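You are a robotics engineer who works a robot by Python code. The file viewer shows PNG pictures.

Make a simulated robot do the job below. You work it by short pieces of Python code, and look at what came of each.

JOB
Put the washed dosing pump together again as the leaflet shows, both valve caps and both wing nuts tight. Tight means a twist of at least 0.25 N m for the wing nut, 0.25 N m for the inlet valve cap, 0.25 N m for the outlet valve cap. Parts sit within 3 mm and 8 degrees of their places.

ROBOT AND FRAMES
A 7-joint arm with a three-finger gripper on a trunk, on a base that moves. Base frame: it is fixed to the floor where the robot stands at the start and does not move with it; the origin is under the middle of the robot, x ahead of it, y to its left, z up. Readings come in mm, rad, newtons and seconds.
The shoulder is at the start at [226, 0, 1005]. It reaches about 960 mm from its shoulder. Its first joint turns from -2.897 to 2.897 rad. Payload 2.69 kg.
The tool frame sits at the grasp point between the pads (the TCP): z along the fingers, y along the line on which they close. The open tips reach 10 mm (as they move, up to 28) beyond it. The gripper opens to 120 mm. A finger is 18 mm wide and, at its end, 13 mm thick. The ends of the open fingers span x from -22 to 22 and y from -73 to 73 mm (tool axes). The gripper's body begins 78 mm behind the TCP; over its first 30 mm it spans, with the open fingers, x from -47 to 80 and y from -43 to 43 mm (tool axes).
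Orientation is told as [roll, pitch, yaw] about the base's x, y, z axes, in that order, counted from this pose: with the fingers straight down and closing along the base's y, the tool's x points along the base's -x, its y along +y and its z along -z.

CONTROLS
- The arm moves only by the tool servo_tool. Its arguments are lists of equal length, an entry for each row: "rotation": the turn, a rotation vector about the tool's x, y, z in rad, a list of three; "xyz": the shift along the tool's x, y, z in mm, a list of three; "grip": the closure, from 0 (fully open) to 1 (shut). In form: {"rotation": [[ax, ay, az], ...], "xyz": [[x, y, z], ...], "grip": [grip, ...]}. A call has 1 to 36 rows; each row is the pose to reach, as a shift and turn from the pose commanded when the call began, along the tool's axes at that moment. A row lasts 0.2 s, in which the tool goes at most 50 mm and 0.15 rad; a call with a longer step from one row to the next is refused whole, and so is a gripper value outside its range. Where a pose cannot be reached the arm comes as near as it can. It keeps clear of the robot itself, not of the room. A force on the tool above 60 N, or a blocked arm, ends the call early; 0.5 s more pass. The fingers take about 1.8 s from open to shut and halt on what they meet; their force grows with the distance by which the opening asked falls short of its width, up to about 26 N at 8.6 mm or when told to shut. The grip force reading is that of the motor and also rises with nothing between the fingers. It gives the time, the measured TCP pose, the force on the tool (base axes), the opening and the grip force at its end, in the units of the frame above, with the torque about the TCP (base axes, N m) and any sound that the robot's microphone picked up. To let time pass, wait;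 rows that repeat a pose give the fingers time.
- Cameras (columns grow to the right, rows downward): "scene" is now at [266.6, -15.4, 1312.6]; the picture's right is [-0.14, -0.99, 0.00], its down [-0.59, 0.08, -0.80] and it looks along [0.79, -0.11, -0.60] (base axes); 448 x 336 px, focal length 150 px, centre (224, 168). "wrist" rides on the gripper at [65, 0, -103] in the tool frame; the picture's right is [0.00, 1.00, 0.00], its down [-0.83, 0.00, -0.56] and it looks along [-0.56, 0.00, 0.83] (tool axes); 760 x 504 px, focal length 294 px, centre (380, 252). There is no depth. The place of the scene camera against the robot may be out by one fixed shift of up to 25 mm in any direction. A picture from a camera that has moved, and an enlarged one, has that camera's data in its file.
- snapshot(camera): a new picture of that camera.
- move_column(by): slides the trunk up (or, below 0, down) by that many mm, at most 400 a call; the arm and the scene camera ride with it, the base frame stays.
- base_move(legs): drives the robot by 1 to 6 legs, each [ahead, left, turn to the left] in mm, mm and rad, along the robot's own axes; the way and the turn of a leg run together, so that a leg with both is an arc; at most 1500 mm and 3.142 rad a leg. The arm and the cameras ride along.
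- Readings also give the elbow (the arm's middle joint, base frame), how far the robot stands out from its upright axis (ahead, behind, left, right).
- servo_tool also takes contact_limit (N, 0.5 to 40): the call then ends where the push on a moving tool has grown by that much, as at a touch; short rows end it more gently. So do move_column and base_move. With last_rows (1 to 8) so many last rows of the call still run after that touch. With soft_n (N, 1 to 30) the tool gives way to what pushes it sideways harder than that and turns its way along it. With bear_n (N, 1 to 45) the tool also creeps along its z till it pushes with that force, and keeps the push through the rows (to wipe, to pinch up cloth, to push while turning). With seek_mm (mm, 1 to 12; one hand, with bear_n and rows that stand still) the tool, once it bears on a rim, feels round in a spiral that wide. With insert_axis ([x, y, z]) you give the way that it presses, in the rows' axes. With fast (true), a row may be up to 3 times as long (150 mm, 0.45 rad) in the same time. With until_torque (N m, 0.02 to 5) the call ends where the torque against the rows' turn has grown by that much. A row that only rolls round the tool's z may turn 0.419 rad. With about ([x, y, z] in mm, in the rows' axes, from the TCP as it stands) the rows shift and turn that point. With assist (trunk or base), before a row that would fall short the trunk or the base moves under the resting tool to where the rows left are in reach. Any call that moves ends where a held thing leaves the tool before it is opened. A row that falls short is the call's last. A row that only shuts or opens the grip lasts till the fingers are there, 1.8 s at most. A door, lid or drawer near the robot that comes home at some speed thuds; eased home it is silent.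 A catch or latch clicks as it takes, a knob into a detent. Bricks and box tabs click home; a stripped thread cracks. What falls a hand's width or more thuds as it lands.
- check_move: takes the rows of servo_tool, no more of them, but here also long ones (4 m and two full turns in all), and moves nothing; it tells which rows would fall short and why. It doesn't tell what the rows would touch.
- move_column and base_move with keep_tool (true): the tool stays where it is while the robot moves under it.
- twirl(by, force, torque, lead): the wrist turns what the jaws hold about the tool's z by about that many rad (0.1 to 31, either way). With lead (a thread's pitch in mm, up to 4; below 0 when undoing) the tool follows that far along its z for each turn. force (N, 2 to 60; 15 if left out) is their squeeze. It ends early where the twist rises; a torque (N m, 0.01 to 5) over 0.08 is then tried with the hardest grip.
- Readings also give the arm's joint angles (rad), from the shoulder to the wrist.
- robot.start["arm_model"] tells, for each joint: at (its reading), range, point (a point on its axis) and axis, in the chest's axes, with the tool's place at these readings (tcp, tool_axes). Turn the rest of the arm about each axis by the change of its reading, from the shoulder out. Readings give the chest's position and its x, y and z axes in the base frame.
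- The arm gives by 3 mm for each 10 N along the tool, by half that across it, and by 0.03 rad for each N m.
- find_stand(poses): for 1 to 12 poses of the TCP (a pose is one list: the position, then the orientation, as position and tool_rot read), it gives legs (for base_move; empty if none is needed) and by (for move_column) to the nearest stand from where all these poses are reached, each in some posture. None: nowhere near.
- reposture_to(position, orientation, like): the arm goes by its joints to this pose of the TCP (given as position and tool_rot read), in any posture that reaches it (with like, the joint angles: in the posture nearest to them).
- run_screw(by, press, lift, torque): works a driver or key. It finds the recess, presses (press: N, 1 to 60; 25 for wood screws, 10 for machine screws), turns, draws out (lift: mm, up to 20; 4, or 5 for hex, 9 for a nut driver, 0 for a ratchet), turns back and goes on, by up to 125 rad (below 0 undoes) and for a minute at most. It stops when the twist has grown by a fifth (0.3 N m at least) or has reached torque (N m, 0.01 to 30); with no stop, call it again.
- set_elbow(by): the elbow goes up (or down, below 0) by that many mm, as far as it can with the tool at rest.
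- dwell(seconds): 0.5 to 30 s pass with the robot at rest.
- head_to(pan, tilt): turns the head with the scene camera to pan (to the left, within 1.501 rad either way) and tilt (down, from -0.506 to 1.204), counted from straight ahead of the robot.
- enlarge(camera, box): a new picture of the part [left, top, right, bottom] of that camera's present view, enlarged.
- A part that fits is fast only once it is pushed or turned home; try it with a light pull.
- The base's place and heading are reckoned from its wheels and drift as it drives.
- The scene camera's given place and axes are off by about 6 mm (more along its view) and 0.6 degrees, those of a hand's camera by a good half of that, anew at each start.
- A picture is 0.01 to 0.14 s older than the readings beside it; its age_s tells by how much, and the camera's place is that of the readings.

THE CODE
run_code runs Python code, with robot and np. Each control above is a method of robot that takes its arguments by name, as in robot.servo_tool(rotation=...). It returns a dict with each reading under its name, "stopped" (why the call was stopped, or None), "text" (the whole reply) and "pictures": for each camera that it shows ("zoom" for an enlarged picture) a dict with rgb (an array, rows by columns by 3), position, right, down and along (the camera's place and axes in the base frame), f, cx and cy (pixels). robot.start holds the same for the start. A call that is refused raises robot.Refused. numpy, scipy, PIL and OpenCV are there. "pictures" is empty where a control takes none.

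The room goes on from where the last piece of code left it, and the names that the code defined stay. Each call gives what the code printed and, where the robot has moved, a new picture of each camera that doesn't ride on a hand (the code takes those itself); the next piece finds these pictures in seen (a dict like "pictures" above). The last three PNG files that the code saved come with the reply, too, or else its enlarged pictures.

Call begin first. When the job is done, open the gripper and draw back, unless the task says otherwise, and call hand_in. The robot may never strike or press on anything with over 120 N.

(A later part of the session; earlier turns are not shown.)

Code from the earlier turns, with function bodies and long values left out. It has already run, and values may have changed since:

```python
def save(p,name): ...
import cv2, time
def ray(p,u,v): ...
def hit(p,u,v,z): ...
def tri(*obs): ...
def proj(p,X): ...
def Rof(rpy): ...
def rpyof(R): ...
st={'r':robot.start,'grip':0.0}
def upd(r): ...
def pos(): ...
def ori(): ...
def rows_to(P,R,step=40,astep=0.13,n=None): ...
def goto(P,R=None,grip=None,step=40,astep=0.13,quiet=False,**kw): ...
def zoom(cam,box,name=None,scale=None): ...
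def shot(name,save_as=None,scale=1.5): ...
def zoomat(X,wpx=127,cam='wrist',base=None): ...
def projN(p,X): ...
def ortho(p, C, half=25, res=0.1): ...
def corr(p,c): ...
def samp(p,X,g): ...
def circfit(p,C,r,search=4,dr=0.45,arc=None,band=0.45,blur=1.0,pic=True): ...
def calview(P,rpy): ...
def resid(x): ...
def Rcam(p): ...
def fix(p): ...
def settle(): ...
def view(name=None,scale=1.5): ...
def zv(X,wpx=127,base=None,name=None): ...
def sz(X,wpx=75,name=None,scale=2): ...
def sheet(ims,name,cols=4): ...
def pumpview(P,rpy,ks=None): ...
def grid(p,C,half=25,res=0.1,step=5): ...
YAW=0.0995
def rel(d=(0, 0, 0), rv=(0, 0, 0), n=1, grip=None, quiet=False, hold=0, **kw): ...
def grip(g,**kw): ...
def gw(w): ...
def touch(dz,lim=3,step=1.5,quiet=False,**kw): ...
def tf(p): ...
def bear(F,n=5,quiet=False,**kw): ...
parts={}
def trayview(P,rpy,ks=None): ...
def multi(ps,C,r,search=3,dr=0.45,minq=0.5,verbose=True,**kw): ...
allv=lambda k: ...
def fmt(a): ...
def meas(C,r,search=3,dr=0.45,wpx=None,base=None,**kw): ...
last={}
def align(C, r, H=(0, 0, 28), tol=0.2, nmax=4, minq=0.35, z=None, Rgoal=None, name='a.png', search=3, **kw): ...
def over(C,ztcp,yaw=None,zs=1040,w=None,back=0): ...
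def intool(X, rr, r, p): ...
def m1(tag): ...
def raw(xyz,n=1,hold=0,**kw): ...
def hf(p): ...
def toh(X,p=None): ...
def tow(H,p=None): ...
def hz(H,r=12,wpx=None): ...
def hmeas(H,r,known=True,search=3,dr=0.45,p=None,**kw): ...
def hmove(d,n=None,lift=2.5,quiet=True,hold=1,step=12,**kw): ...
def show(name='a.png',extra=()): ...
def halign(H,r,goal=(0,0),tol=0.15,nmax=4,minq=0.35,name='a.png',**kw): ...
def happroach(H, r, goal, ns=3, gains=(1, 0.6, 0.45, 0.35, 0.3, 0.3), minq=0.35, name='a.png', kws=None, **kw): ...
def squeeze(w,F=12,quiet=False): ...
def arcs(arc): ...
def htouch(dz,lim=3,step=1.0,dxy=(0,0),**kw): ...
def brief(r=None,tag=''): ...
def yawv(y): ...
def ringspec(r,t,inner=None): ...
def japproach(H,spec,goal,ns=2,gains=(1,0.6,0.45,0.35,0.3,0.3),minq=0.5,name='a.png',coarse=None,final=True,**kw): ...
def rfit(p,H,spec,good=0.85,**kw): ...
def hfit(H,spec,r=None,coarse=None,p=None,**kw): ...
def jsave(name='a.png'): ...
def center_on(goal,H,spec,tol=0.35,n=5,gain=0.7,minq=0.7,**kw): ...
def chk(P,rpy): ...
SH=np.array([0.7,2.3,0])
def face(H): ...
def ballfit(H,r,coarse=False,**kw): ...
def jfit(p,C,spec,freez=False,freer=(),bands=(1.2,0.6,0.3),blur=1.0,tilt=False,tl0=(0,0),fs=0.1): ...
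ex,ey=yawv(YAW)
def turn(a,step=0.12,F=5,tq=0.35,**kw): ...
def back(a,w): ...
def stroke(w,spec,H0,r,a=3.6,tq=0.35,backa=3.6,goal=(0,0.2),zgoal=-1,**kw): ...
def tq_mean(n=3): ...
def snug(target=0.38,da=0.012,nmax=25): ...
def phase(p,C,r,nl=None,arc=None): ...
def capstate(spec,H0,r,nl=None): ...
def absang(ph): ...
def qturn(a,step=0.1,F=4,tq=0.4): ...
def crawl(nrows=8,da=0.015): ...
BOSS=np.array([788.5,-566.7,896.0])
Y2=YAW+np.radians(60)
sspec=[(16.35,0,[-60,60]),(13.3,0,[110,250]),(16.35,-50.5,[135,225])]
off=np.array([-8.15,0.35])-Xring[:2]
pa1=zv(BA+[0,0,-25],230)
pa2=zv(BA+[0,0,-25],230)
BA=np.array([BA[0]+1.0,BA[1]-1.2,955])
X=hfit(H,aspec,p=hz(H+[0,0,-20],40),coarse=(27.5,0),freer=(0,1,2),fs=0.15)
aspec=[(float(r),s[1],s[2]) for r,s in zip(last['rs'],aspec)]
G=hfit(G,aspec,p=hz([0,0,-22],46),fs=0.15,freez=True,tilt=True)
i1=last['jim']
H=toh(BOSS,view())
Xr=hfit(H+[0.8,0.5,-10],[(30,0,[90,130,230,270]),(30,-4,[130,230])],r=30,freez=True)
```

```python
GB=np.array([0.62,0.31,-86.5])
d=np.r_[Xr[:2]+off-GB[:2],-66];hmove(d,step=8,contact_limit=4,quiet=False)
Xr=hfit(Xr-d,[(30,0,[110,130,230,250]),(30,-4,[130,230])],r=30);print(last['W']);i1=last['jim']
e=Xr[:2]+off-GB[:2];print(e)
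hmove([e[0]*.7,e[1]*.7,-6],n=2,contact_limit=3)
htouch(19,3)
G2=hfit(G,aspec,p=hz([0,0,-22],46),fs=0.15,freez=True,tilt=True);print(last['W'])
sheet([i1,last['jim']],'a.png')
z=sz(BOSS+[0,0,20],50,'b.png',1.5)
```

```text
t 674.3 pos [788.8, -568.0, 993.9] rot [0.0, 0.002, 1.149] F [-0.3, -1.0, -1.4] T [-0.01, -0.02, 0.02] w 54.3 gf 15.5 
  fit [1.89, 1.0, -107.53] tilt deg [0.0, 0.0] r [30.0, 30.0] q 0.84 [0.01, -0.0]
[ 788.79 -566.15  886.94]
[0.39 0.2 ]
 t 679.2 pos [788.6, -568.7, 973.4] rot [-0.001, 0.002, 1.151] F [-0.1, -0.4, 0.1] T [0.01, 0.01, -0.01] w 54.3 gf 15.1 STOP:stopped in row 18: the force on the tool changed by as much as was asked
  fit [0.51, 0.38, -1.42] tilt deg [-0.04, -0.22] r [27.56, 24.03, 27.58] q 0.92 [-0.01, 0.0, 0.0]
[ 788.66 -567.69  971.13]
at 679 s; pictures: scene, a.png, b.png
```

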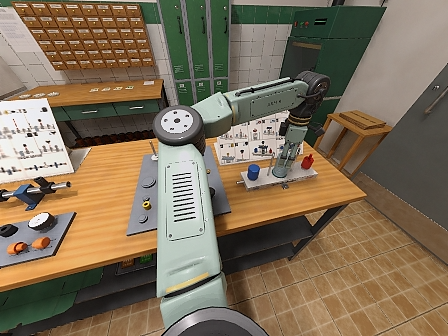

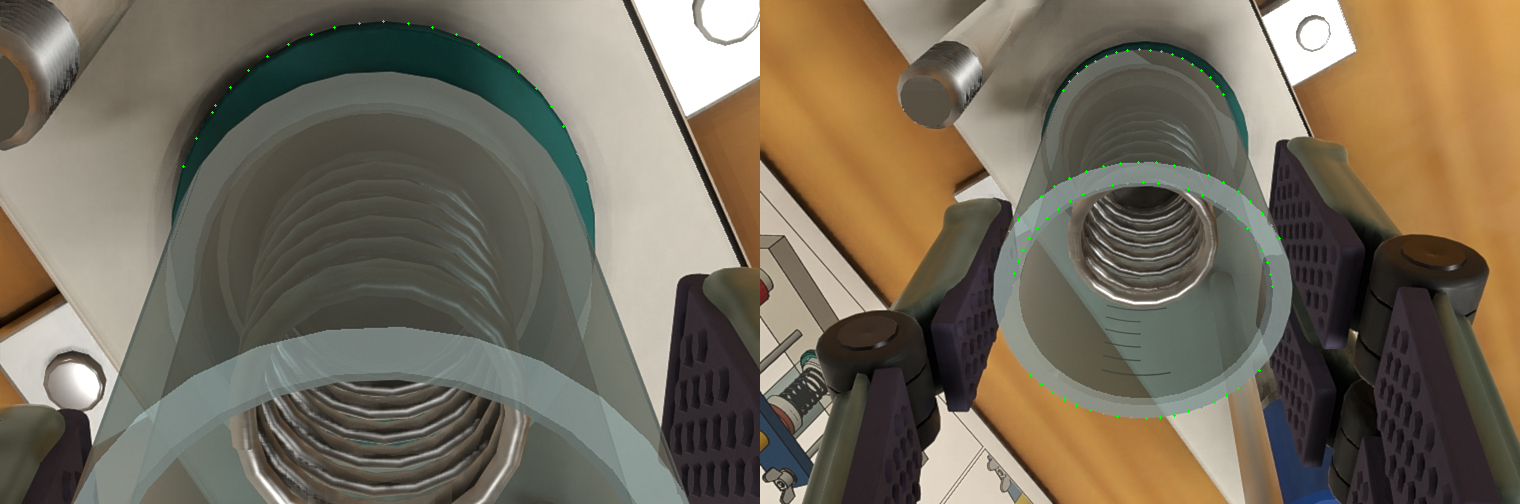

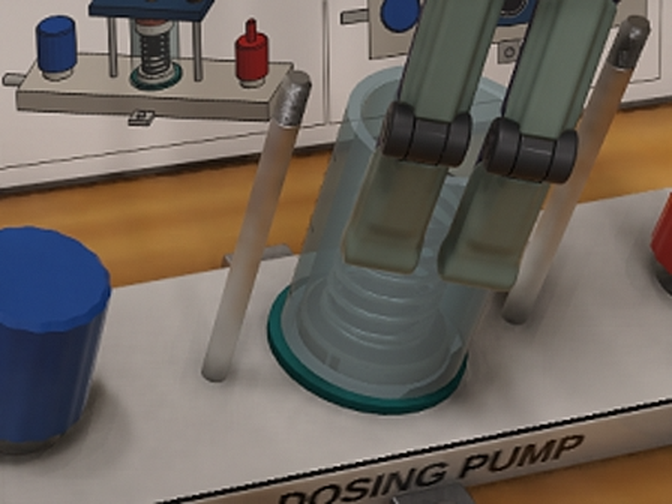

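```python
grip(gw(66),n=2,quiet=True)
hmove([0,0,50],n=5)
G2=hfit([0.5,0.4,-51.5],[(27.56,0,None),(24.03,0,[100,260]),(27.58,-85,[125,235])],p=hz([0,0,-70],40),fs=0.15,freez=True,tilt=True);print(last['W']);BARREL=last['W']
hmove([0,0,40],n=3)
goto([780,-380,1060],[0,0,YAW],grip=gw(50),quiet=True)
PI=np.array([965.1,-48.4,886])+SH
chk([PI[0],PI[1],1030],[0,0,YAW])
goto([PI[0]-60,PI[1],1040],[0,0,YAW],quiet=True);settle();v1=view('a.png');pp1=zv(PI+[0,0,50],260)
goto([PI[0]-10,PI[1]-45,1040],[0,0,YAW]);settle();pp2=zv(PI+[0,0,50],260)
sheet([pp1['rgb'],pp2['rgb']],'a.png');print(st['r']['joint angles'])
z=sz(PI+[0,0,45],50,'b.png',1.5)
```

```text
fit [0.08, -0.27, -52.12] tilt deg [0.01, -0.16] r [27.56, 24.03, 27.58] q 0.95 [0.0, 0.0, -0.0]
[ 789.05 -567.7   971.23]
every row is in reach
 t 688.3 pos [956.7, -93.1, 1039.3] rot [0.001, 0.003, 0.098] F [0.6, 0.0, 0.0] T [-0.03, -0.05, 0.04] w 49.7 gf 0.0 
[-0.602, 1.892, 1.41, 0.829, -1.707, -1.901, -0.276]
at 689 s; pictures: scene, a.png, b.png
```

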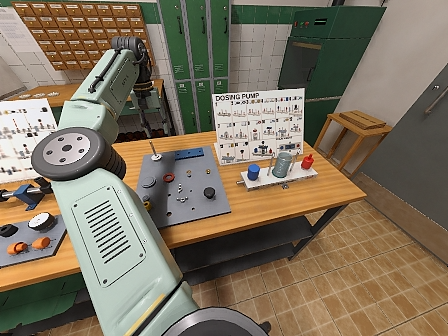

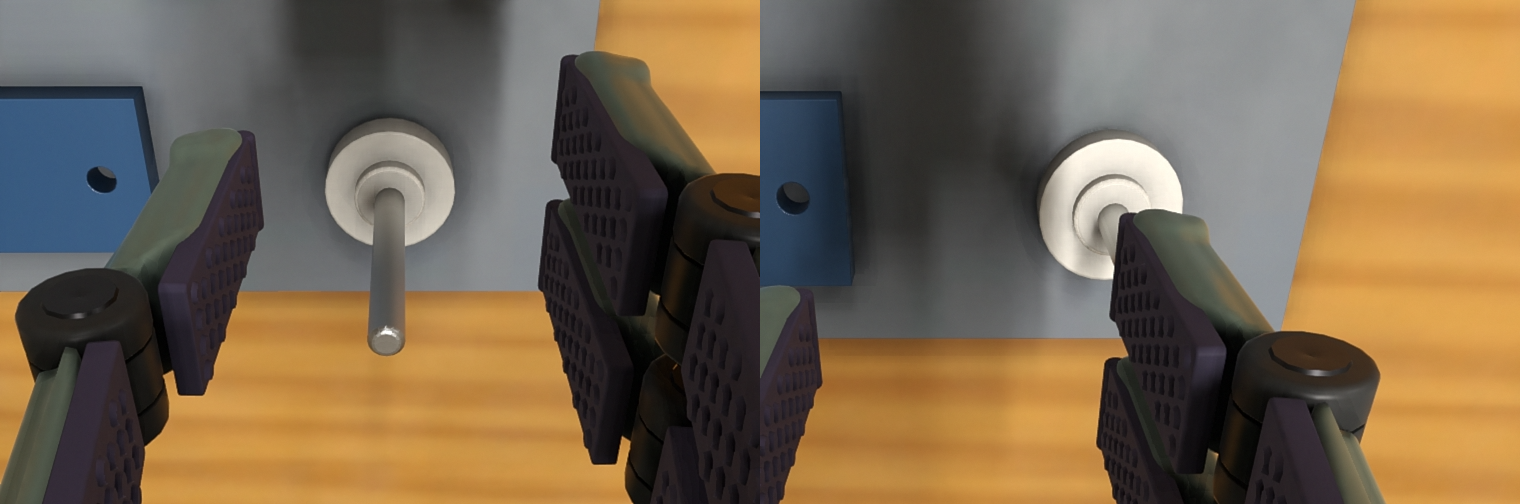

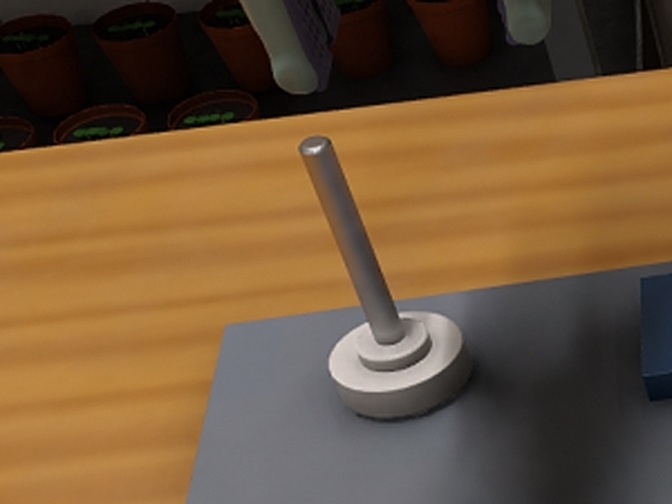

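```python
goto([PI[0],PI[1],1035],[0,0,YAW],quiet=True);settle();pp3=zv(PI+[0,0,40],170)
PI,rp=multi([pp1,pp2,pp3],PI+[0,0,-2],21.7,search=4,dr=1.0)
hub=[circfit(p,PI+[0,0,6],11.7,search=3,dr=0.8)[:3] for p in (pp1,pp3)];print(hub)
# rod top: intersect its ray with the head's axis
o,d=ray(pp1,386,342);t=((PI[:2]-o[:2])@d[:2])/(d[:2]@d[:2]);print(o+d*t)
RT=o+d*t
sheet([grid(pp3,PI,30,0.12),grid(pp3,PI*[1,1,0]+[0,0,870],30,0.12),grid(pp3,PI*[1,1,0]+[0,0,RT[2]],10,0.04)],'a.png')
```

```text
[(array([969.28, -43.  , 890.  ]), np.float64(10.741896175334901), np.float64(0.3125)), (array([967.77, -45.73, 890.  ]), np.float64(10.986824410831957), np.float64(0.28125))]
[965.63 -43.65 978.85]
at 690 s; pictures: scene, a.png
```

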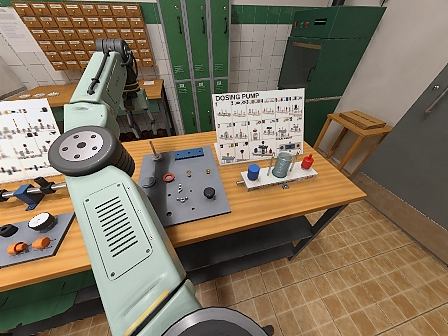

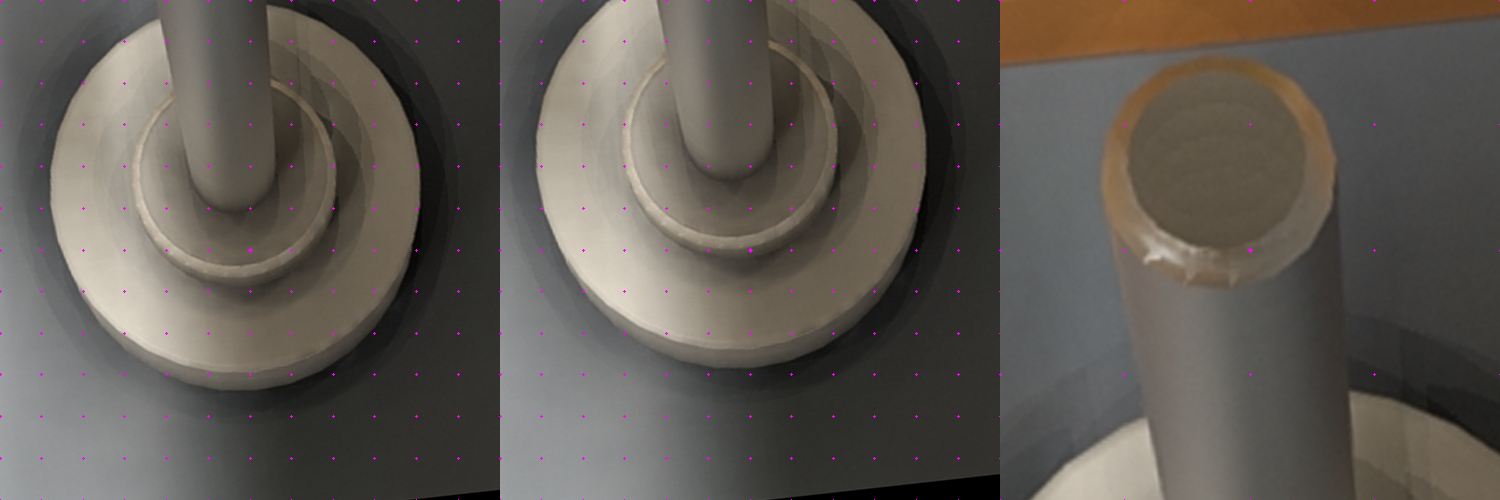

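```python
PI=np.array([973.2,-44.3,884.])
for p in (pp1,pp2,pp3): print(circfit(p,PI,22,search=3,dr=0.6)[:3])
PI,rp=multi([pp1,pp2,pp3],PI,22,search=3,dr=0.6,minq=0.4)
print([circfit(p,PI+[0,0,5],11.5,search=2,dr=0.8)[:3] for p in (pp1,pp3)])
o,d=ray(pp1,386,342);t=((PI[:2]-o[:2])@d[:2])/(d[:2]@d[:2]);RT=o+d*t;print(RT)
Xt=circfit(pp3,RT,3.7,search=2,dr=0.4);print(Xt[:3]);print(tri((pp1,386,342),(pp3,*proj(pp3,Xt[0]))))
sheet([grid(pp1,PI,30,0.12),grid(pp1,PI*[1,1,0]+[0,0,870],30,0.12),grid(pp3,PI*[1,1,0]+[0,0,RT[2]],10,0.04)],'a.png')
```

```text
(array([973.46, -42.95, 884.  ]), np.float64(22.163216927846833), np.float64(0.8333333333333334))
(array([972.74, -44.38, 884.  ]), np.float64(22.094265521055206), np.float64(0.7604166666666666))
(array([973.35, -44.35, 884.  ]), np.float64(22.190651458659474), np.float64(0.84375))
[973.5  -43.81 883.09] r 22.22 [0.9 0.6 0.5] [np.float64(0.86), np.float64(0.74), np.float64(0.85)]
[(array([973.92, -43.17, 888.09]), np.float64(11.968944950364037), np.float64(0.5)), (array([973.59, -44.39, 888.09]), np.float64(12.040252800651102), np.float64(0.6875))]
[973.45 -43.12 968.58]
(array([973.77, -44.24, 968.58]), np.float64(3.7834055434983362), np.float64(0.9270833333333334))
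(array([974.25, -43.62, 967.49]), array([0.6, 0.6]))
at 690 s; pictures: a.png
```

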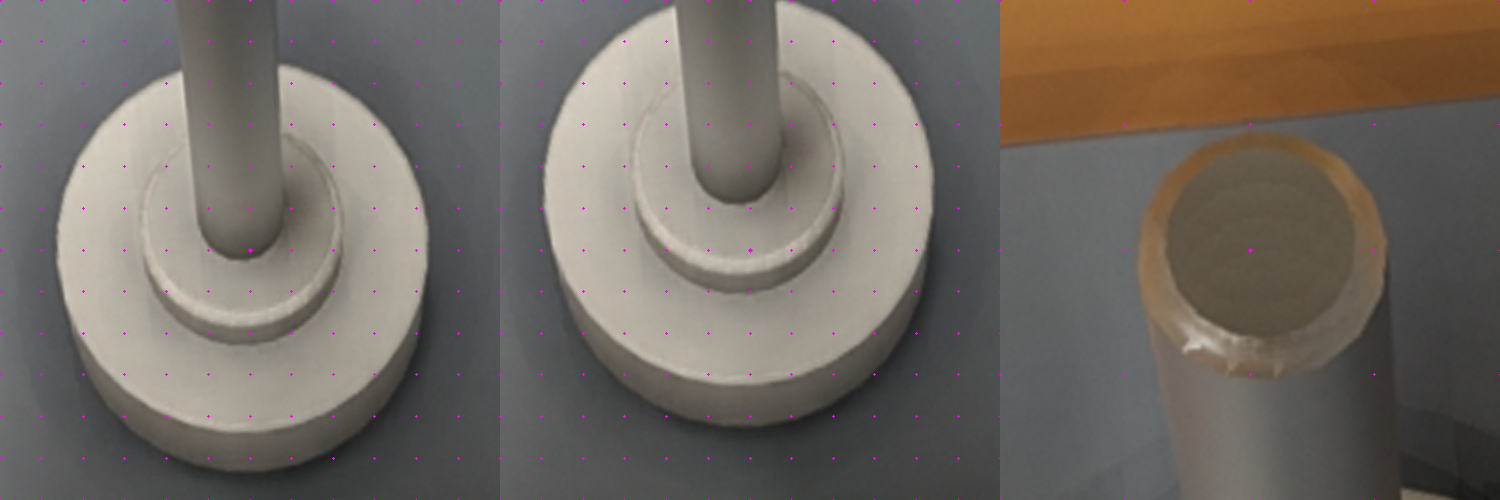

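```python
grip(gw(24),quiet=True)
goto([973.6,-43.9,1005],[0,0,YAW],quiet=True);settle()
H=toh([973.6,-43.9,968],view());print(H)
pspec=[(3.78,0,None),(22.2,-85,[90,270]),(22.2,-97.5,[130,230])]
p=hz(H+[0,0,-35],30)
X=hfit(H,pspec,p=p,freez=True,fs=0.12);print(last['W']);i1=last['jim']
hmove([X[0],X[1]-0.7,X[2]+20],n=3,contact_limit=4)
X=hfit([0,0.7,-20],[(3.78,0,None)],r=10);
hmove([X[0]*.6,(X[1]-0.7)*.6,-20],n=4,contact_limit=4,quiet=False)
X=hfit([0,0.7,0],[(3.78,0,None)],r=10);
grip(gw(14),quiet=True);squeeze(8.5,20)
hmove([0,0,25],n=5,quiet=False)
p=hz([0,0,-35],40)
G=hfit([0,1,0],[(3.78,0,None),(22.2,-85,[160,270]),(22.2,-97.5,[160,230])],p=p,freez=True,tilt=True,fs=0.12);sheet([i1,last['jim']],'a.png')
```

```text
[  0.72  -0.97 -36.85]
  fit [0.04, -0.98, -35.18] tilt deg [0.0, 0.0] r [3.78, 22.2, 22.2] q 0.85 [-0.0, 0.02, -0.03]
[972.92 -43.98 969.66]
  fit [0.23, 1.64, -20.0] tilt deg [0.0, 0.0] r [3.78] q 0.96 [0.0]
 t 694.4 pos [973.0, -45.6, 969.3] rot [0.002, -0.001, 0.096] F [0.5, 0.0, -0.4] T [-0.02, -0.02, -0.03] w 23.4 gf 0.1 
  fit [0.32, 1.19, 0.0] tilt deg [0.0, 0.0] r [3.78] q 0.96 [-0.01]
 t 695.9 pos [973.1, -45.7, 969.2] rot [0.002, -0.001, 0.096] F [-0.6, 0.4, -1.1] T [-0.01, 0.0, -0.02] w 7.7 gf 24.7 
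    mean force: [0.09, 0.24, 0.08]
 t 697.2 pos [972.4, -45.5, 995.2] rot [0.003, -0.003, 0.1] F [-0.3, -0.3, -1.2] T [-0.03, 0.0, 0.01] w 7.7 gf 25.9 
  fit [0.33, 1.19, 0.1] tilt deg [-0.08, 0.13] r [3.78, 22.2, 22.2] q 0.8 [0.01, 0.0, -0.01]
at 697 s; pictures: scene, a.png
```

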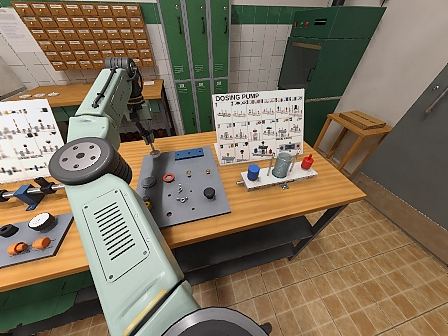

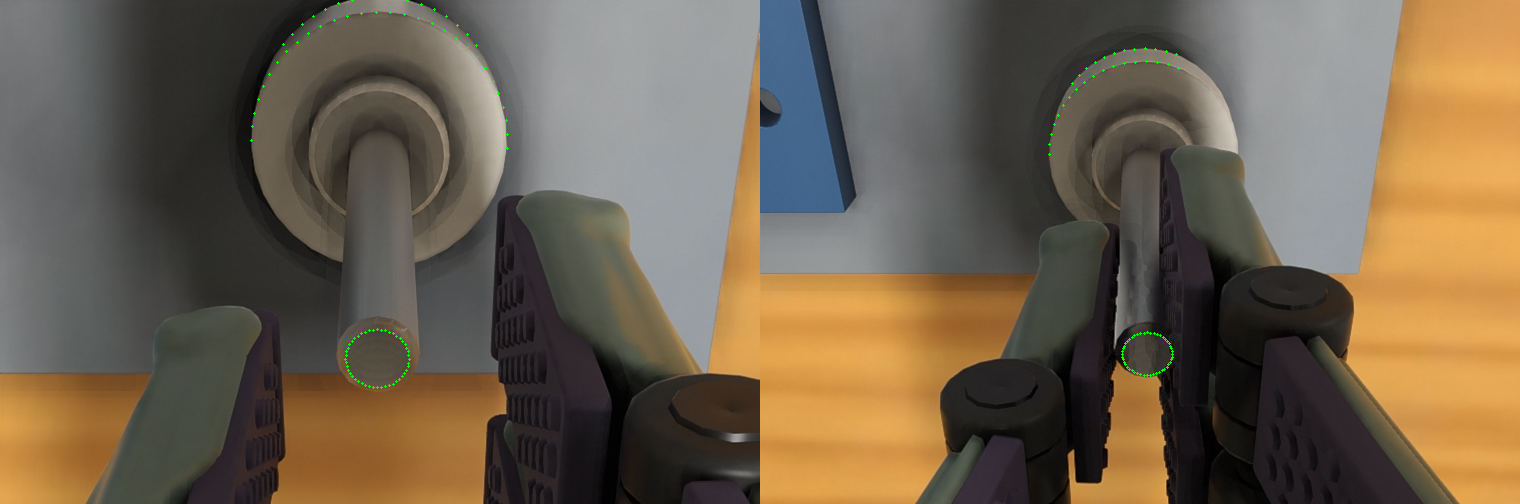

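```python
pspec=[(3.78,0,None),(22.2,-85,[160,270]),(22.2,-97.5,[160,230])]
goto([950,-50,1030],quiet=True)
goto([860,-150,1080],[0,0,YAW],quiet=True)
chk([710,-450,1090],[0,0,YAW]);chk([BOSS[0],BOSS[1],1095],[0,0,YAW])
goto([740,-330,1088],[0,0,YAW])
goto(BOSS*[1,1,0]+[0,0,1090]-ex*75,[0,0,YAW])
settle();print(st['r']['joint angles'])
p=zv(BARREL,200)
Xb=jfit(p,BARREL,[(27.56,0,None),(24.03,0,[100,260])],freez=True,fs=0.15);jsave()
```

```text
every row is in reach
every row is in reach
 t 701.2 pos [740.4, -330.6, 1089.9] rot [-0.004, 0.001, 0.099] F [0.0, 0.6, -1.0] T [-0.05, 0.01, -0.02] w 6.9 gf 25.9 
 t 703.0 pos [712.7, -571.7, 1089.0] rot [0.0, 0.001, 0.099] F [-0.6, -0.3, -2.0] T [-0.01, 0.04, -0.02] w 6.9 gf 25.6 
[-0.089, 2.061, 1.292, 1.524, -2.068, -1.838, -1.574]
  fit [791.48, -566.69, 968.34] tilt deg [0.0, 0.0] r [27.56, 24.03] q 0.19 [0.04, -0.08]
at 703 s; pictures: scene, a.png
```

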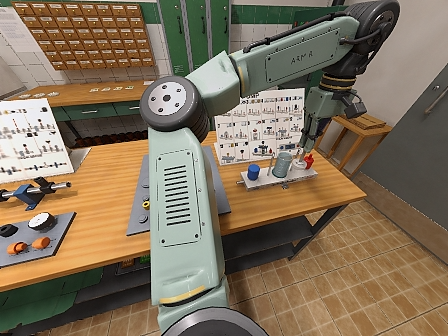

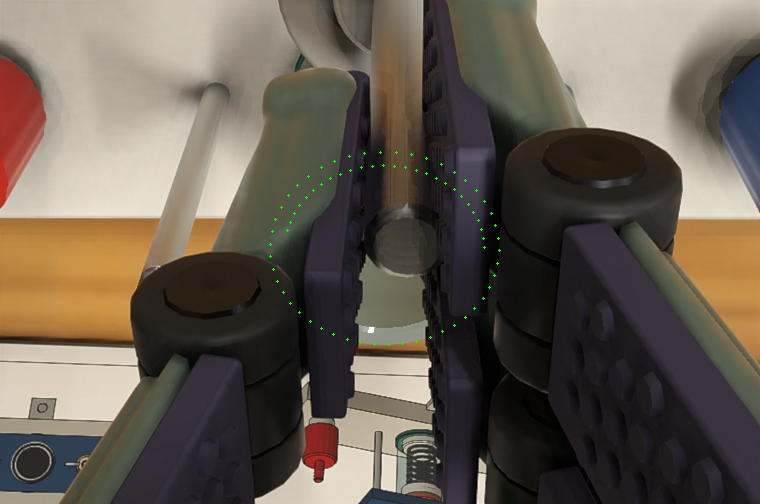

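```python
goto([BARREL[0],BARREL[1],1088],[0,0,YAW],step=20,contact_limit=5);settle()
p=hz([0,0,-35],40)
G=hfit(G,pspec,p=p,freez=False,tilt=True,fs=0.12);i1=last['jim']
p=hz([-5,0,-105],32)
Gh=hfit([0.3,1.2,-85],[(22.2,0,[160,290]),(22.2,-12.5,[150,230])],p=p,fs=0.12)
H=toh(BARREL,view());print(H)
Xb=hfit(H,[(27.56,0,[110,290]),(24.03,0,[140,260])],p=p,fs=0.12);print(last['W'])
sheet([i1,last['jim']],'a.png');brief()
```

```text
t 707.0 pos [790.3, -569.6, 1088.7] rot [-0.001, 0.001, 0.099] F [-1.1, -0.3, -1.1] T [0.01, -0.01, -0.04] w 6.9 gf 25.6 
  fit [0.38, 1.24, 0.1] tilt deg [-0.08, 0.18] r [3.78, 22.2, 22.2] q 0.73 [0.0, 0.13, -0.08]
  fit [0.12, 1.13, -85.0] tilt deg [0.0, 0.0] r [22.2, 22.2] q 0.93 [0.06, -0.08]
[  -0.45    1.82 -117.41]
  fit [-0.69, 1.78, -117.41] tilt deg [0.0, 0.0] r [27.56, 24.03] q 0.94 [-0.03, -0.0]
[ 788.82 -567.76  971.23]
 t 707.5 pos [789.9, -569.7, 1088.7] rot [-0.001, 0.001, 0.099] F [-0.2, -0.4, -0.3] T [0.02, 0.01, -0.01] w 6.9 gf 25.8 
    mean force: [-0.27, 0.16, -0.61]
at 708 s; pictures: scene, a.png
```

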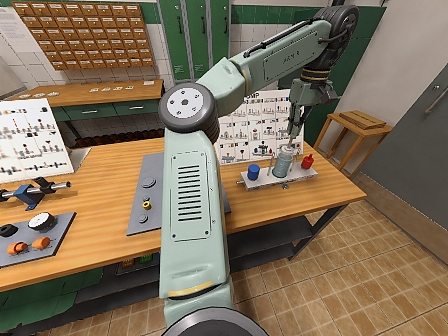

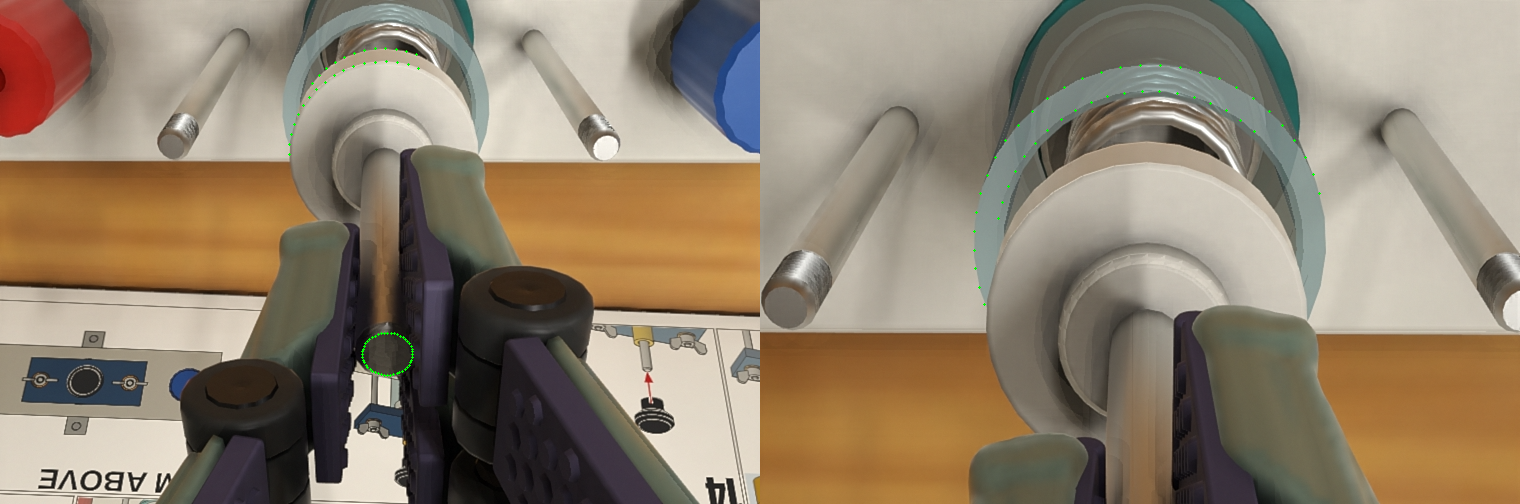

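```python
GB=np.array([0.1,1.13,-98.3])
d=np.r_[Xb[:2]-GB[:2],Xb[2]+102];hmove(d,n=4,contact_limit=4)
p=hz([-5,0,-100],32)
Xb=hfit(Xb-d,[(27.56,0,[110,290]),(24.03,0,[140,260])],p=p,fs=0.12);i1=last['jim']
e=(Xb[:2]-GB[:2])*0.6
hmove([e[0],e[1],-2.2],n=2,lift=0,contact_limit=3)
htouch(30,2.5)
settle();brief();v=view();print(tow(GB,v))
p=hz([0,0,-35],40);G2=hfit(G,pspec,p=p,freez=False,tilt=True,fs=0.12)
sheet([i1,last['jim']],'a.png')
z=sz(BOSS+[0,0,70],50,'b.png',1.5)
```

```text
fit [-0.21, 0.31, -102.0] tilt deg [0.0, 0.0] r [27.56, 24.03] q 0.93 [-0.03, 0.02]
 t 716.4 pos [789.3, -568.2, 1043.9] rot [-0.001, -0.001, 0.099] F [0.5, 0.5, 0.7] T [-0.02, 0.05, 0.0] w 6.9 gf 25.4 STOP:stopped in row 30: the force on the tool changed by as much as was asked
 t 716.9 pos [789.3, -568.2, 1043.9] rot [-0.001, -0.001, 0.099] F [0.3, -0.2, 0.3] T [0.0, -0.04, -0.03] w 6.9 gf 25.6 
    mean force: [0.24, -0.1, 0.23]
[ 789.48 -567.76  945.34]
  fit [0.4, 1.21, 0.1] tilt deg [-0.01, 0.12] r [3.78, 22.2, 22.2] q 0.69 [0.01, -0.08, 0.04]
at 717 s; pictures: scene, a.png, b.png
```

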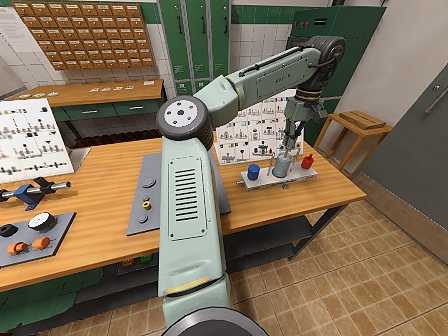

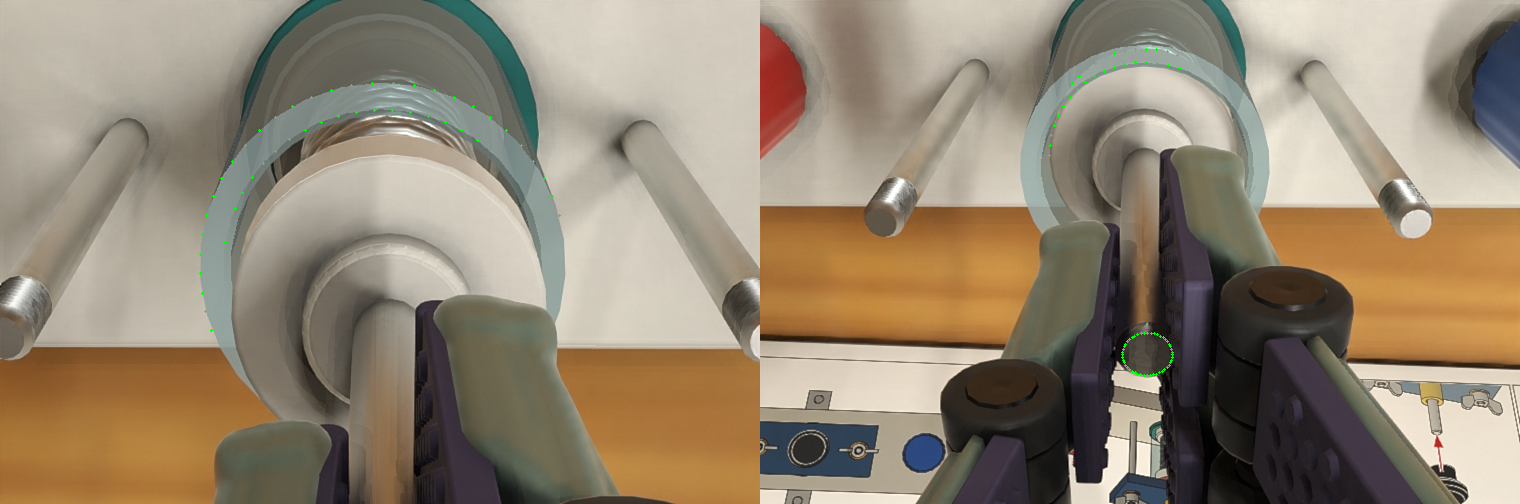

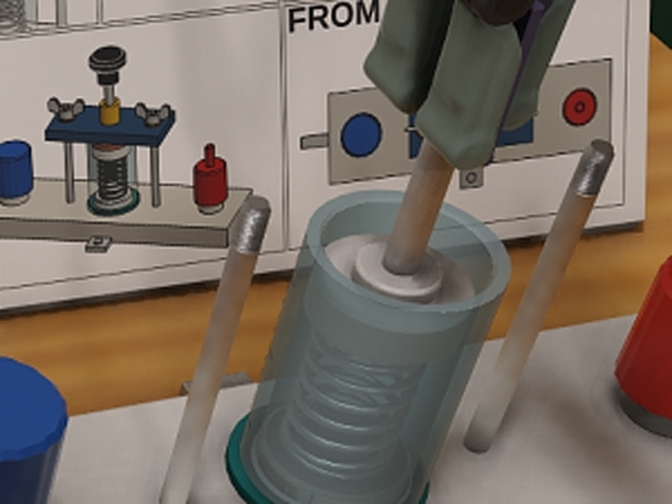

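```python
grip(gw(11),n=2);grip(gw(18),n=2);grip(gw(30),n=2)
X=hfit([0.4,1.2,0],[(3.78,0,None)],r=10,coarse=(3.78,0));print(last['W'])
hmove([0,0,42],n=5,quiet=False)
p=hz([0,0,-70],36)
X=hfit(X+[0,0,-42],[(3.78,0,None),(12,-80,[100,260])],p=p,tilt=True,fs=0.12);print(last['W']);jsave();ROD=last['W']
```

```text
t 717.7 pos [789.3, -568.2, 1043.9] rot [-0.001, -0.001, 0.099] F [0.0, 0.2, 0.4] T [0.0, 0.01, 0.0] w 10.6 gf 0.1 
    mean force: [0.19, -0.16, -0.1]
 t 718.5 pos [789.3, -568.2, 1043.9] rot [-0.001, -0.001, 0.099] F [-0.6, 0.0, -0.1] T [0.0, 0.0, 0.0] w 17.5 gf 0.0 
    mean force: [-0.12, 0.08, 0.05]
 t 719.3 pos [789.3, -568.2, 1043.9] rot [-0.001, -0.001, 0.099] F [0.0, 1.2, 0.5] T [0.0, -0.01, 0.0] w 29.6 gf 0.0 
    mean force: [0.18, 0.1, -0.19]
  fit [0.37, 1.16, 0.0] tilt deg [0.0, 0.0] r [3.78] q 0.91 [-0.0]
[ 789.66 -567.64 1043.64]
 t 720.7 pos [788.2, -568.6, 1086.0] rot [-0.001, -0.001, 0.099] F [0.2, 0.5, -0.3] T [0.02, -0.01, -0.01] w 29.6 gf 0.1 
  fit [0.14, 0.81, -42.0] tilt deg [0.03, 0.04] r [3.78, 12.0] q 0.96 [-0.04, -0.02]
[ 788.55 -567.69 1043.76]
at 721 s; pictures: scene, a.png
```

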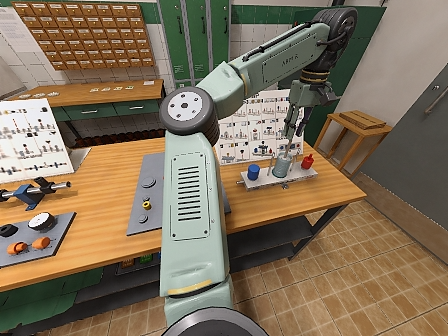

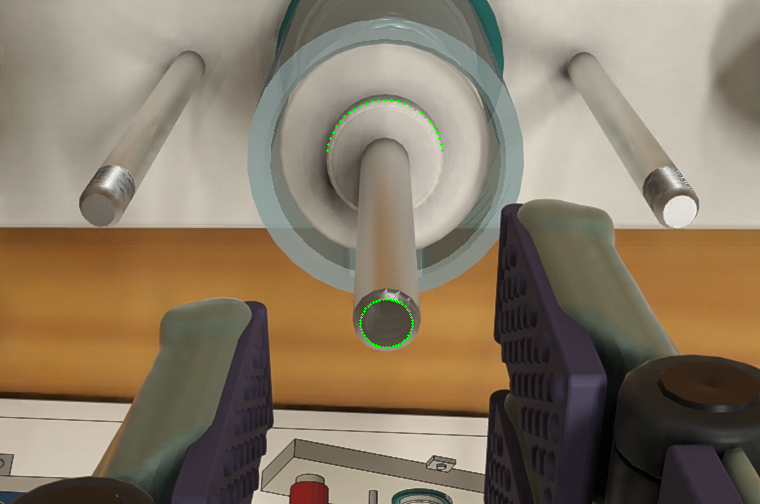

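```python
goto([720,-560,1088],[0,0,YAW],quiet=True)
goto([740,-300,1080],[0,0,YAW],grip=gw(54),quiet=True)
RR=parts['redring']+SH+[0,0,-1]
goto([RR[0],RR[1],1000],[0,0,YAW],quiet=True)
goto([RR[0],RR[1],945],[0,0,YAW],quiet=True);settle()
H=toh(RR,view())
X=hfit(H,[(22,0,None),(12.9,0,[100,260])],coarse=(22,0),freez=True,freer=(1,));print(last['W'])
ri=float(last['rs'][1])
for t in (5,6,7):
    X2=hfit(X,[(22,0,None),(ri,0,[100,260]),(22,-t,[130,230])],p=last['p'],freer=(2,))
jsave()
```

```text
fit [-0.7, 0.01, -58.41] tilt deg [0.0, 0.0] r [22.0, 12.51] q 0.92 [0.0, -0.0]
[ 829.93 -115.33  887.45]
  fit [-0.7, 0.01, -58.41] tilt deg [0.0, 0.0] r [22.0, 12.51, 22.17] q 0.94 [-0.0, 0.0, 0.0]
  fit [-0.7, 0.01, -58.41] tilt deg [0.0, 0.0] r [22.0, 12.51, 21.96] q 0.93 [-0.0, 0.0, -0.0]
  fit [-0.7, 0.01, -58.41] tilt deg [0.0, 0.0] r [22.0, 12.51, 21.76] q 0.94 [-0.0, 0.0, 0.0]
at 726 s; pictures: scene, a.png
```

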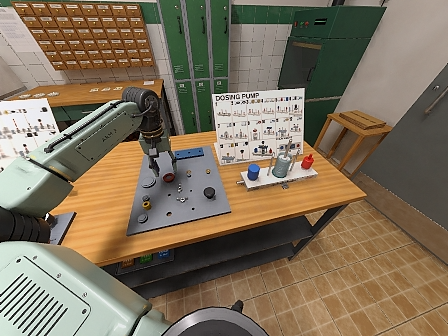

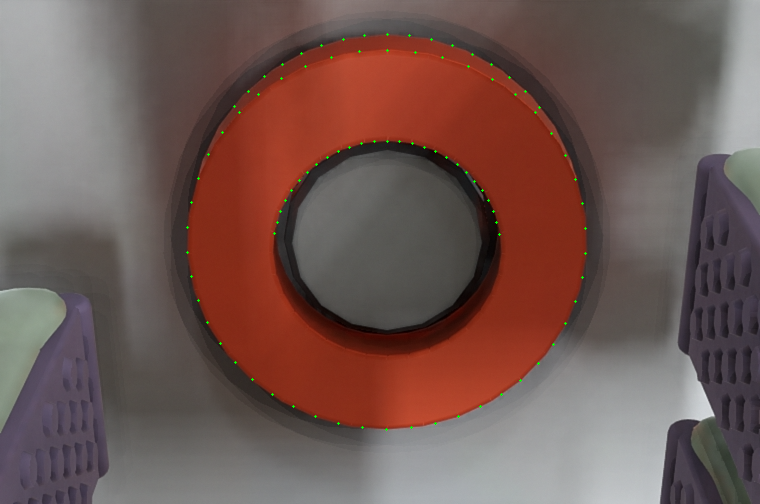

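```python
rrspec=[(22.2,0,[-70,70,110,250]),(12.62,0,[100,260])]
grip(gw(51),quiet=True)
X=japproach([-0.1,0,-59.9],rrspec,[0,0.25,-25.0],ns=3,freez=True,name=None)
squeeze(43,14)
hmove([0,0,20],n=5,quiet=False)
rrspec2=[(22.2,0,[-60,60]),(12.62,0,[100,260]),(22.2,-6,[125,235]),(12.62,-6,[-70,70])]
G=hfit([0,0.3,-25],rrspec2,freez=True,tilt=True);jsave()
```

```text
fit [-0.09, -0.02, -59.94] tilt deg [0.0, 0.0] r [22.2, 12.62] q 0.92 [0.0, 0.0]
  fit [-0.21, 0.11, -48.02] tilt deg [0.0, 0.0] r [22.2, 12.62] q 0.92 [0.0, 0.01]
  fit [-0.37, 0.26, -36.47] tilt deg [0.0, 0.0] r [22.2, 12.62] q 0.92 [0.0, 0.0]
  fit [0.26, 0.39, -24.35] tilt deg [0.0, 0.0] r [22.2, 12.62] q 0.9 [0.01, -0.0]
  world [830.93, -116.09, 884.47] tcp [829.8, -116.8, 908.7]
 t 729.5 pos [829.9, -116.8, 908.6] rot [0.007, -0.005, 0.099] F [-0.2, -0.1, -0.6] T [-0.02, 0.04, -0.01] w 43.5 gf 12.9 
    mean force: [0.06, -0.1, 0.07]
 t 731.0 pos [830.5, -116.7, 930.3] rot [0.006, -0.002, 0.1] F [0.2, -0.4, 0.3] T [-0.01, 0.02, -0.02] w 43.5 gf 12.4 
  fit [0.12, 0.56, -24.16] tilt deg [-1.12, -0.64] r [22.2, 12.62, 22.2, 12.62] q 0.98 [-0.05, 0.02, -0.0, 0.05]
at 731 s; pictures: scene, a.png
```

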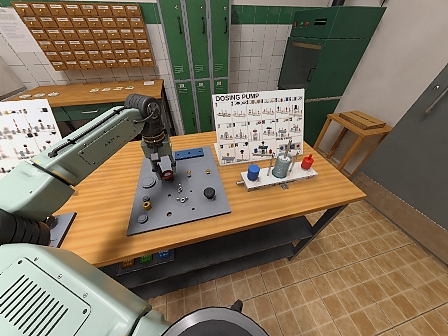

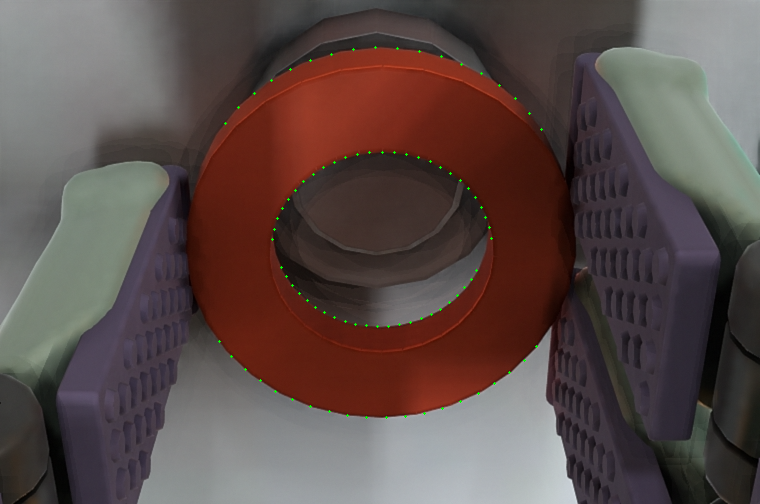

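```python
goto([820,-130,1040],quiet=True)
goto([750,-330,1088],[0,0,YAW+0.5],quiet=True)
goto([720,-560,1090],[0,0,Y2],quiet=True)
goto([ROD[0],ROD[1],1088],[0,0,Y2],step=20,contact_limit=4);settle()
G=hfit(G,rrspec2,freez=True,tilt=True)
H=toh(ROD,view());print(H)
X=hfit(H,[(3.78,0,None)],r=14,coarse=(3.78,0));print(last['W']);i1=last['jim']
H=toh(BARREL,view())
Xb=hfit(H,[(27.56,0,[110,250]),(24.03,0,[120,240])],r=28,fs=0.12);print(last['W'])
sheet([i1,last['jim']],'a.png')
```

```text
t 738.9 pos [787.6, -565.6, 1088.7] rot [-0.002, 0.004, 1.151] F [-0.2, 0.7, 0.1] T [0.0, -0.02, -0.01] w 43.0 gf 12.4 
  fit [0.27, 0.56, -24.42] tilt deg [-1.13, -0.94] r [22.2, 12.62, 22.2, 12.62] q 0.95 [-0.05, 0.04, -0.0, 0.07]
[ -1.54  -1.45 -44.89]
  fit [-0.98, -2.35, -44.89] tilt deg [0.0, 0.0] r [3.78] q 0.73 [-0.02]
[ 789.6  -567.55 1043.76]
  fit [-1.06, -1.38, -117.43] tilt deg [0.0, 0.0] r [27.56, 24.03] q 0.94 [-0.02, 0.0]
[ 788.73 -567.48  971.23]
at 739 s; pictures: scene, a.png
```

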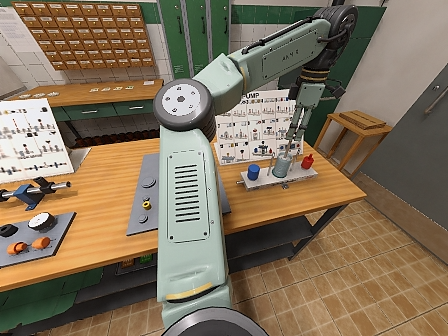

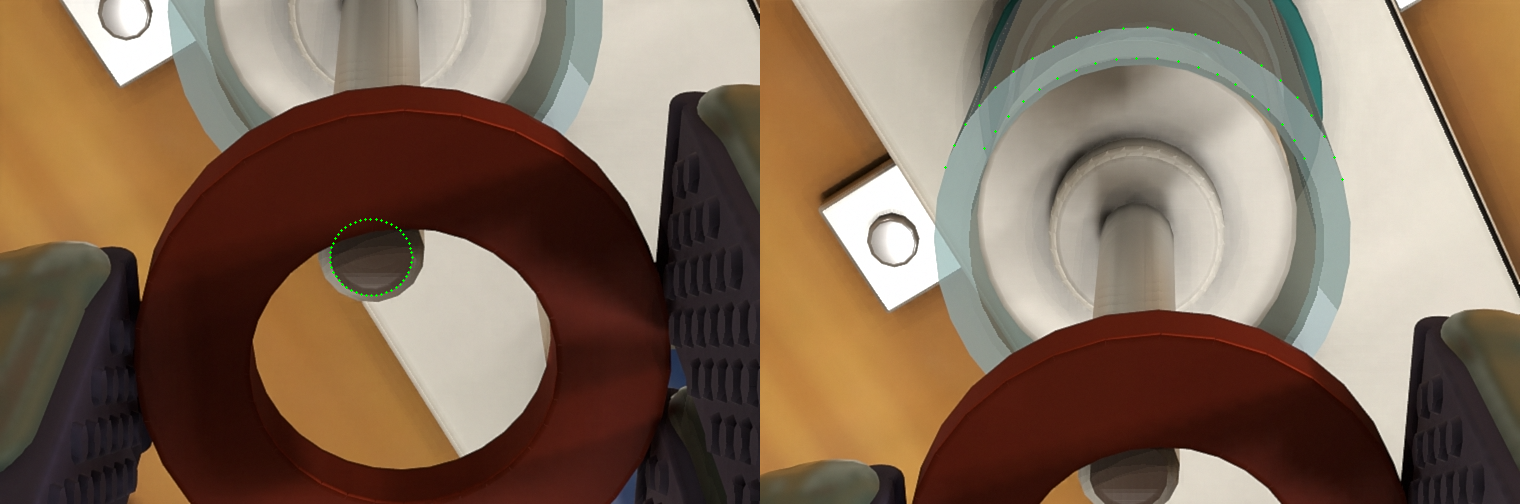

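```python
Xh=hfit([-1.0,-2.1,-130.5],[(12,0,[110,250])],p=last['p'],fs=0.12);print('hub-barrel',Xh[:2]-Xb[:2])
Xp=hfit([-1.0,-2.1,-130.5],[(22.2,0,[240,300,60,100])],p=last['p'],fs=0.12);print('head-barrel',Xp[:2]-Xb[:2])
offh=(Xh[:2]-Xb[:2])*0.45
GB=np.array([0.37,0.44,-30.4])
d=np.r_[Xb[:2]+offh-GB[:2],0];hmove(d,lift=2)
hmove([0,0,Xb[2]+55],step=6,contact_limit=3,quiet=False)
Xb=hfit([GB[0]-offh[0],GB[1]-offh[1],-55],[(27.56,0,[110,250]),(24.03,0,[135,225])],r=28,fs=0.12);print(last['W']);i1=last['jim']
e=(Xb[:2]+offh-GB[:2])*0.7
hmove([e[0],e[1],-21],step=5,contact_limit=3)
Xb=hfit([GB[0]-offh[0],GB[1]-offh[1],-34],[(27.56,0,[115,245,-50,50])],r=28,fs=0.12,freez=True);print(last['W'])
sheet([i1,last['jim']],'a.png');brief()
```

```text
fit [-0.64, -2.1, -130.5] tilt deg [0.0, 0.0] r [12.0] q 0.78 [-0.01]
hub-barrel [ 0.42 -0.72]
  fit [-1.04, -2.12, -130.5] tilt deg [0.0, 0.0] r [22.2] q 0.79 [-0.08]
head-barrel [ 0.02 -0.75]
 t 742.9 pos [788.9, -569.5, 1024.9] rot [-0.004, 0.002, 1.151] F [0.8, -0.2, 0.0] T [0.0, -0.03, -0.01] w 43.0 gf 12.1 
  fit [1.27, 0.97, -55.0] tilt deg [0.0, 0.0] r [27.56, 24.03] q 0.95 [0.0, 0.0]
[ 789.39 -567.18  970.58]
  fit [0.47, 0.6, -34.15] tilt deg [0.0, 0.0] r [27.56] q 0.63 [0.0]
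[ 789.22 -567.44  970.7 ]
 t 744.3 pos [788.3, -568.5, 1004.3] rot [-0.004, 0.002, 1.151] F [-0.9, -0.2, 0.3] T [-0.02, -0.06, -0.03] w 43.0 gf 12.2
at 744 s; pictures: scene, a.png
```

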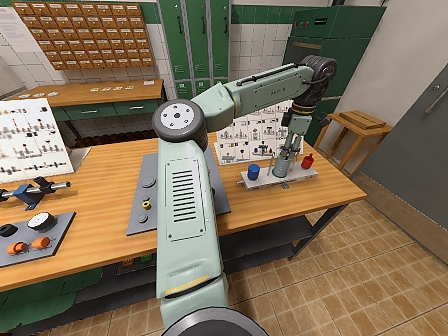

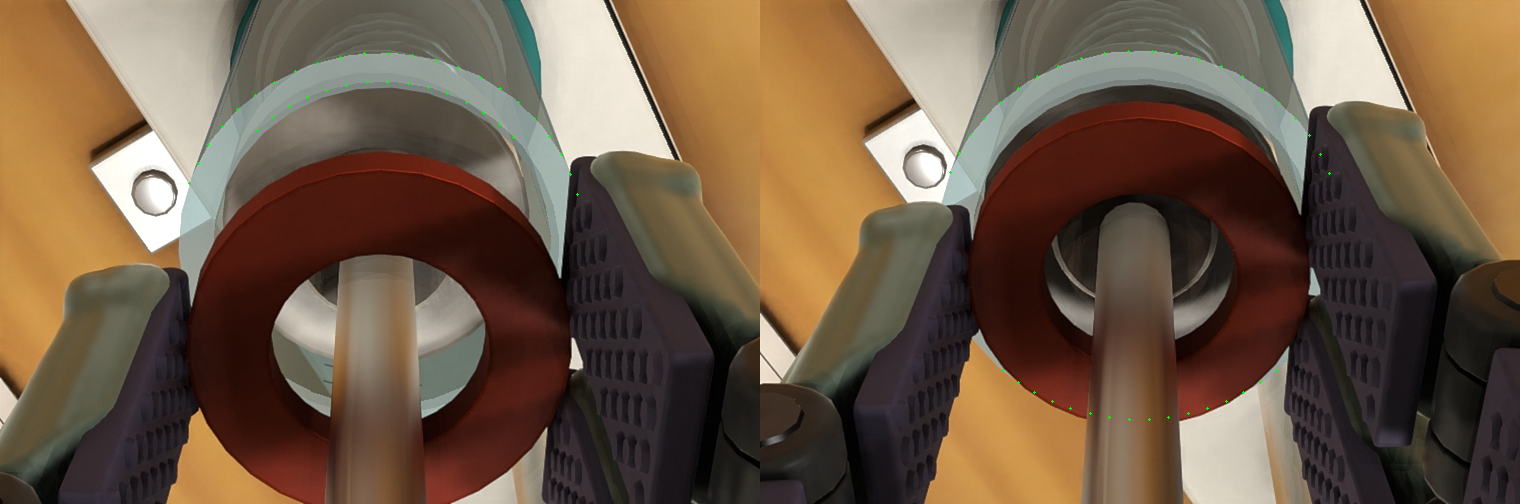

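```python
htouch(8,2.5,dxy=(0.15,-0.1))
G2=hfit(G,[(22.2,0,[-60,-20,20,60,120,240]),(12.62,0,[100,260])],freez=True,tilt=True);i1=last['jim']
Xb=hfit([0.3,0.6,-28.3],[(27.56,0,[125,235])],p=last['p'],fs=0.12)
if np.max(np.abs(np.degrees(last['tl'])))<3.5 and pos()[2]<1000.7:
    grip(gw(54),n=2)
    hmove([0,0,20],n=4)
    p=hz([0,0,-52],28)
    X=hfit([0,0,-55.5],[(12.62,0,[80,280]),(22.2,0,[60,120,240,300])],p=p,freez=True,tilt=True);print(last['W'])
sheet([i1,last['jim']],'a.png')
z=sz(BOSS+[0,0,70],45,'b.png',1.5)
```

```text
t 746.3 pos [789.1, -568.3, 1000.5] rot [-0.002, 0.002, 1.151] F [-0.4, -0.8, 0.2] T [0.03, -0.02, -0.02] w 43.0 gf 12.9 STOP:stopped in row 8: the force on the tool changed by as much as was asked
  fit [0.1, 0.56, -23.95] tilt deg [-1.11, 0.09] r [22.2, 12.62] q 0.96 [-0.03, 0.06]
  fit [0.28, 0.53, -28.3] tilt deg [0.0, 0.0] r [27.56] q 0.89 [0.01]
 t 747.1 pos [789.1, -568.3, 1000.5] rot [-0.002, 0.002, 1.151] F [0.4, 0.2, 0.0] T [0.02, 0.0, 0.03] w 54.2 gf 0.0 
    mean force: [0.38, -0.12, 0.18]
  fit [2.22, -0.05, -57.5] tilt deg [0.91, 0.59] r [12.62, 22.2] q 0.79 [0.02, -0.03]
[ 789.99 -566.59  963.41]
at 748 s; pictures: scene, a.png, b.png
```

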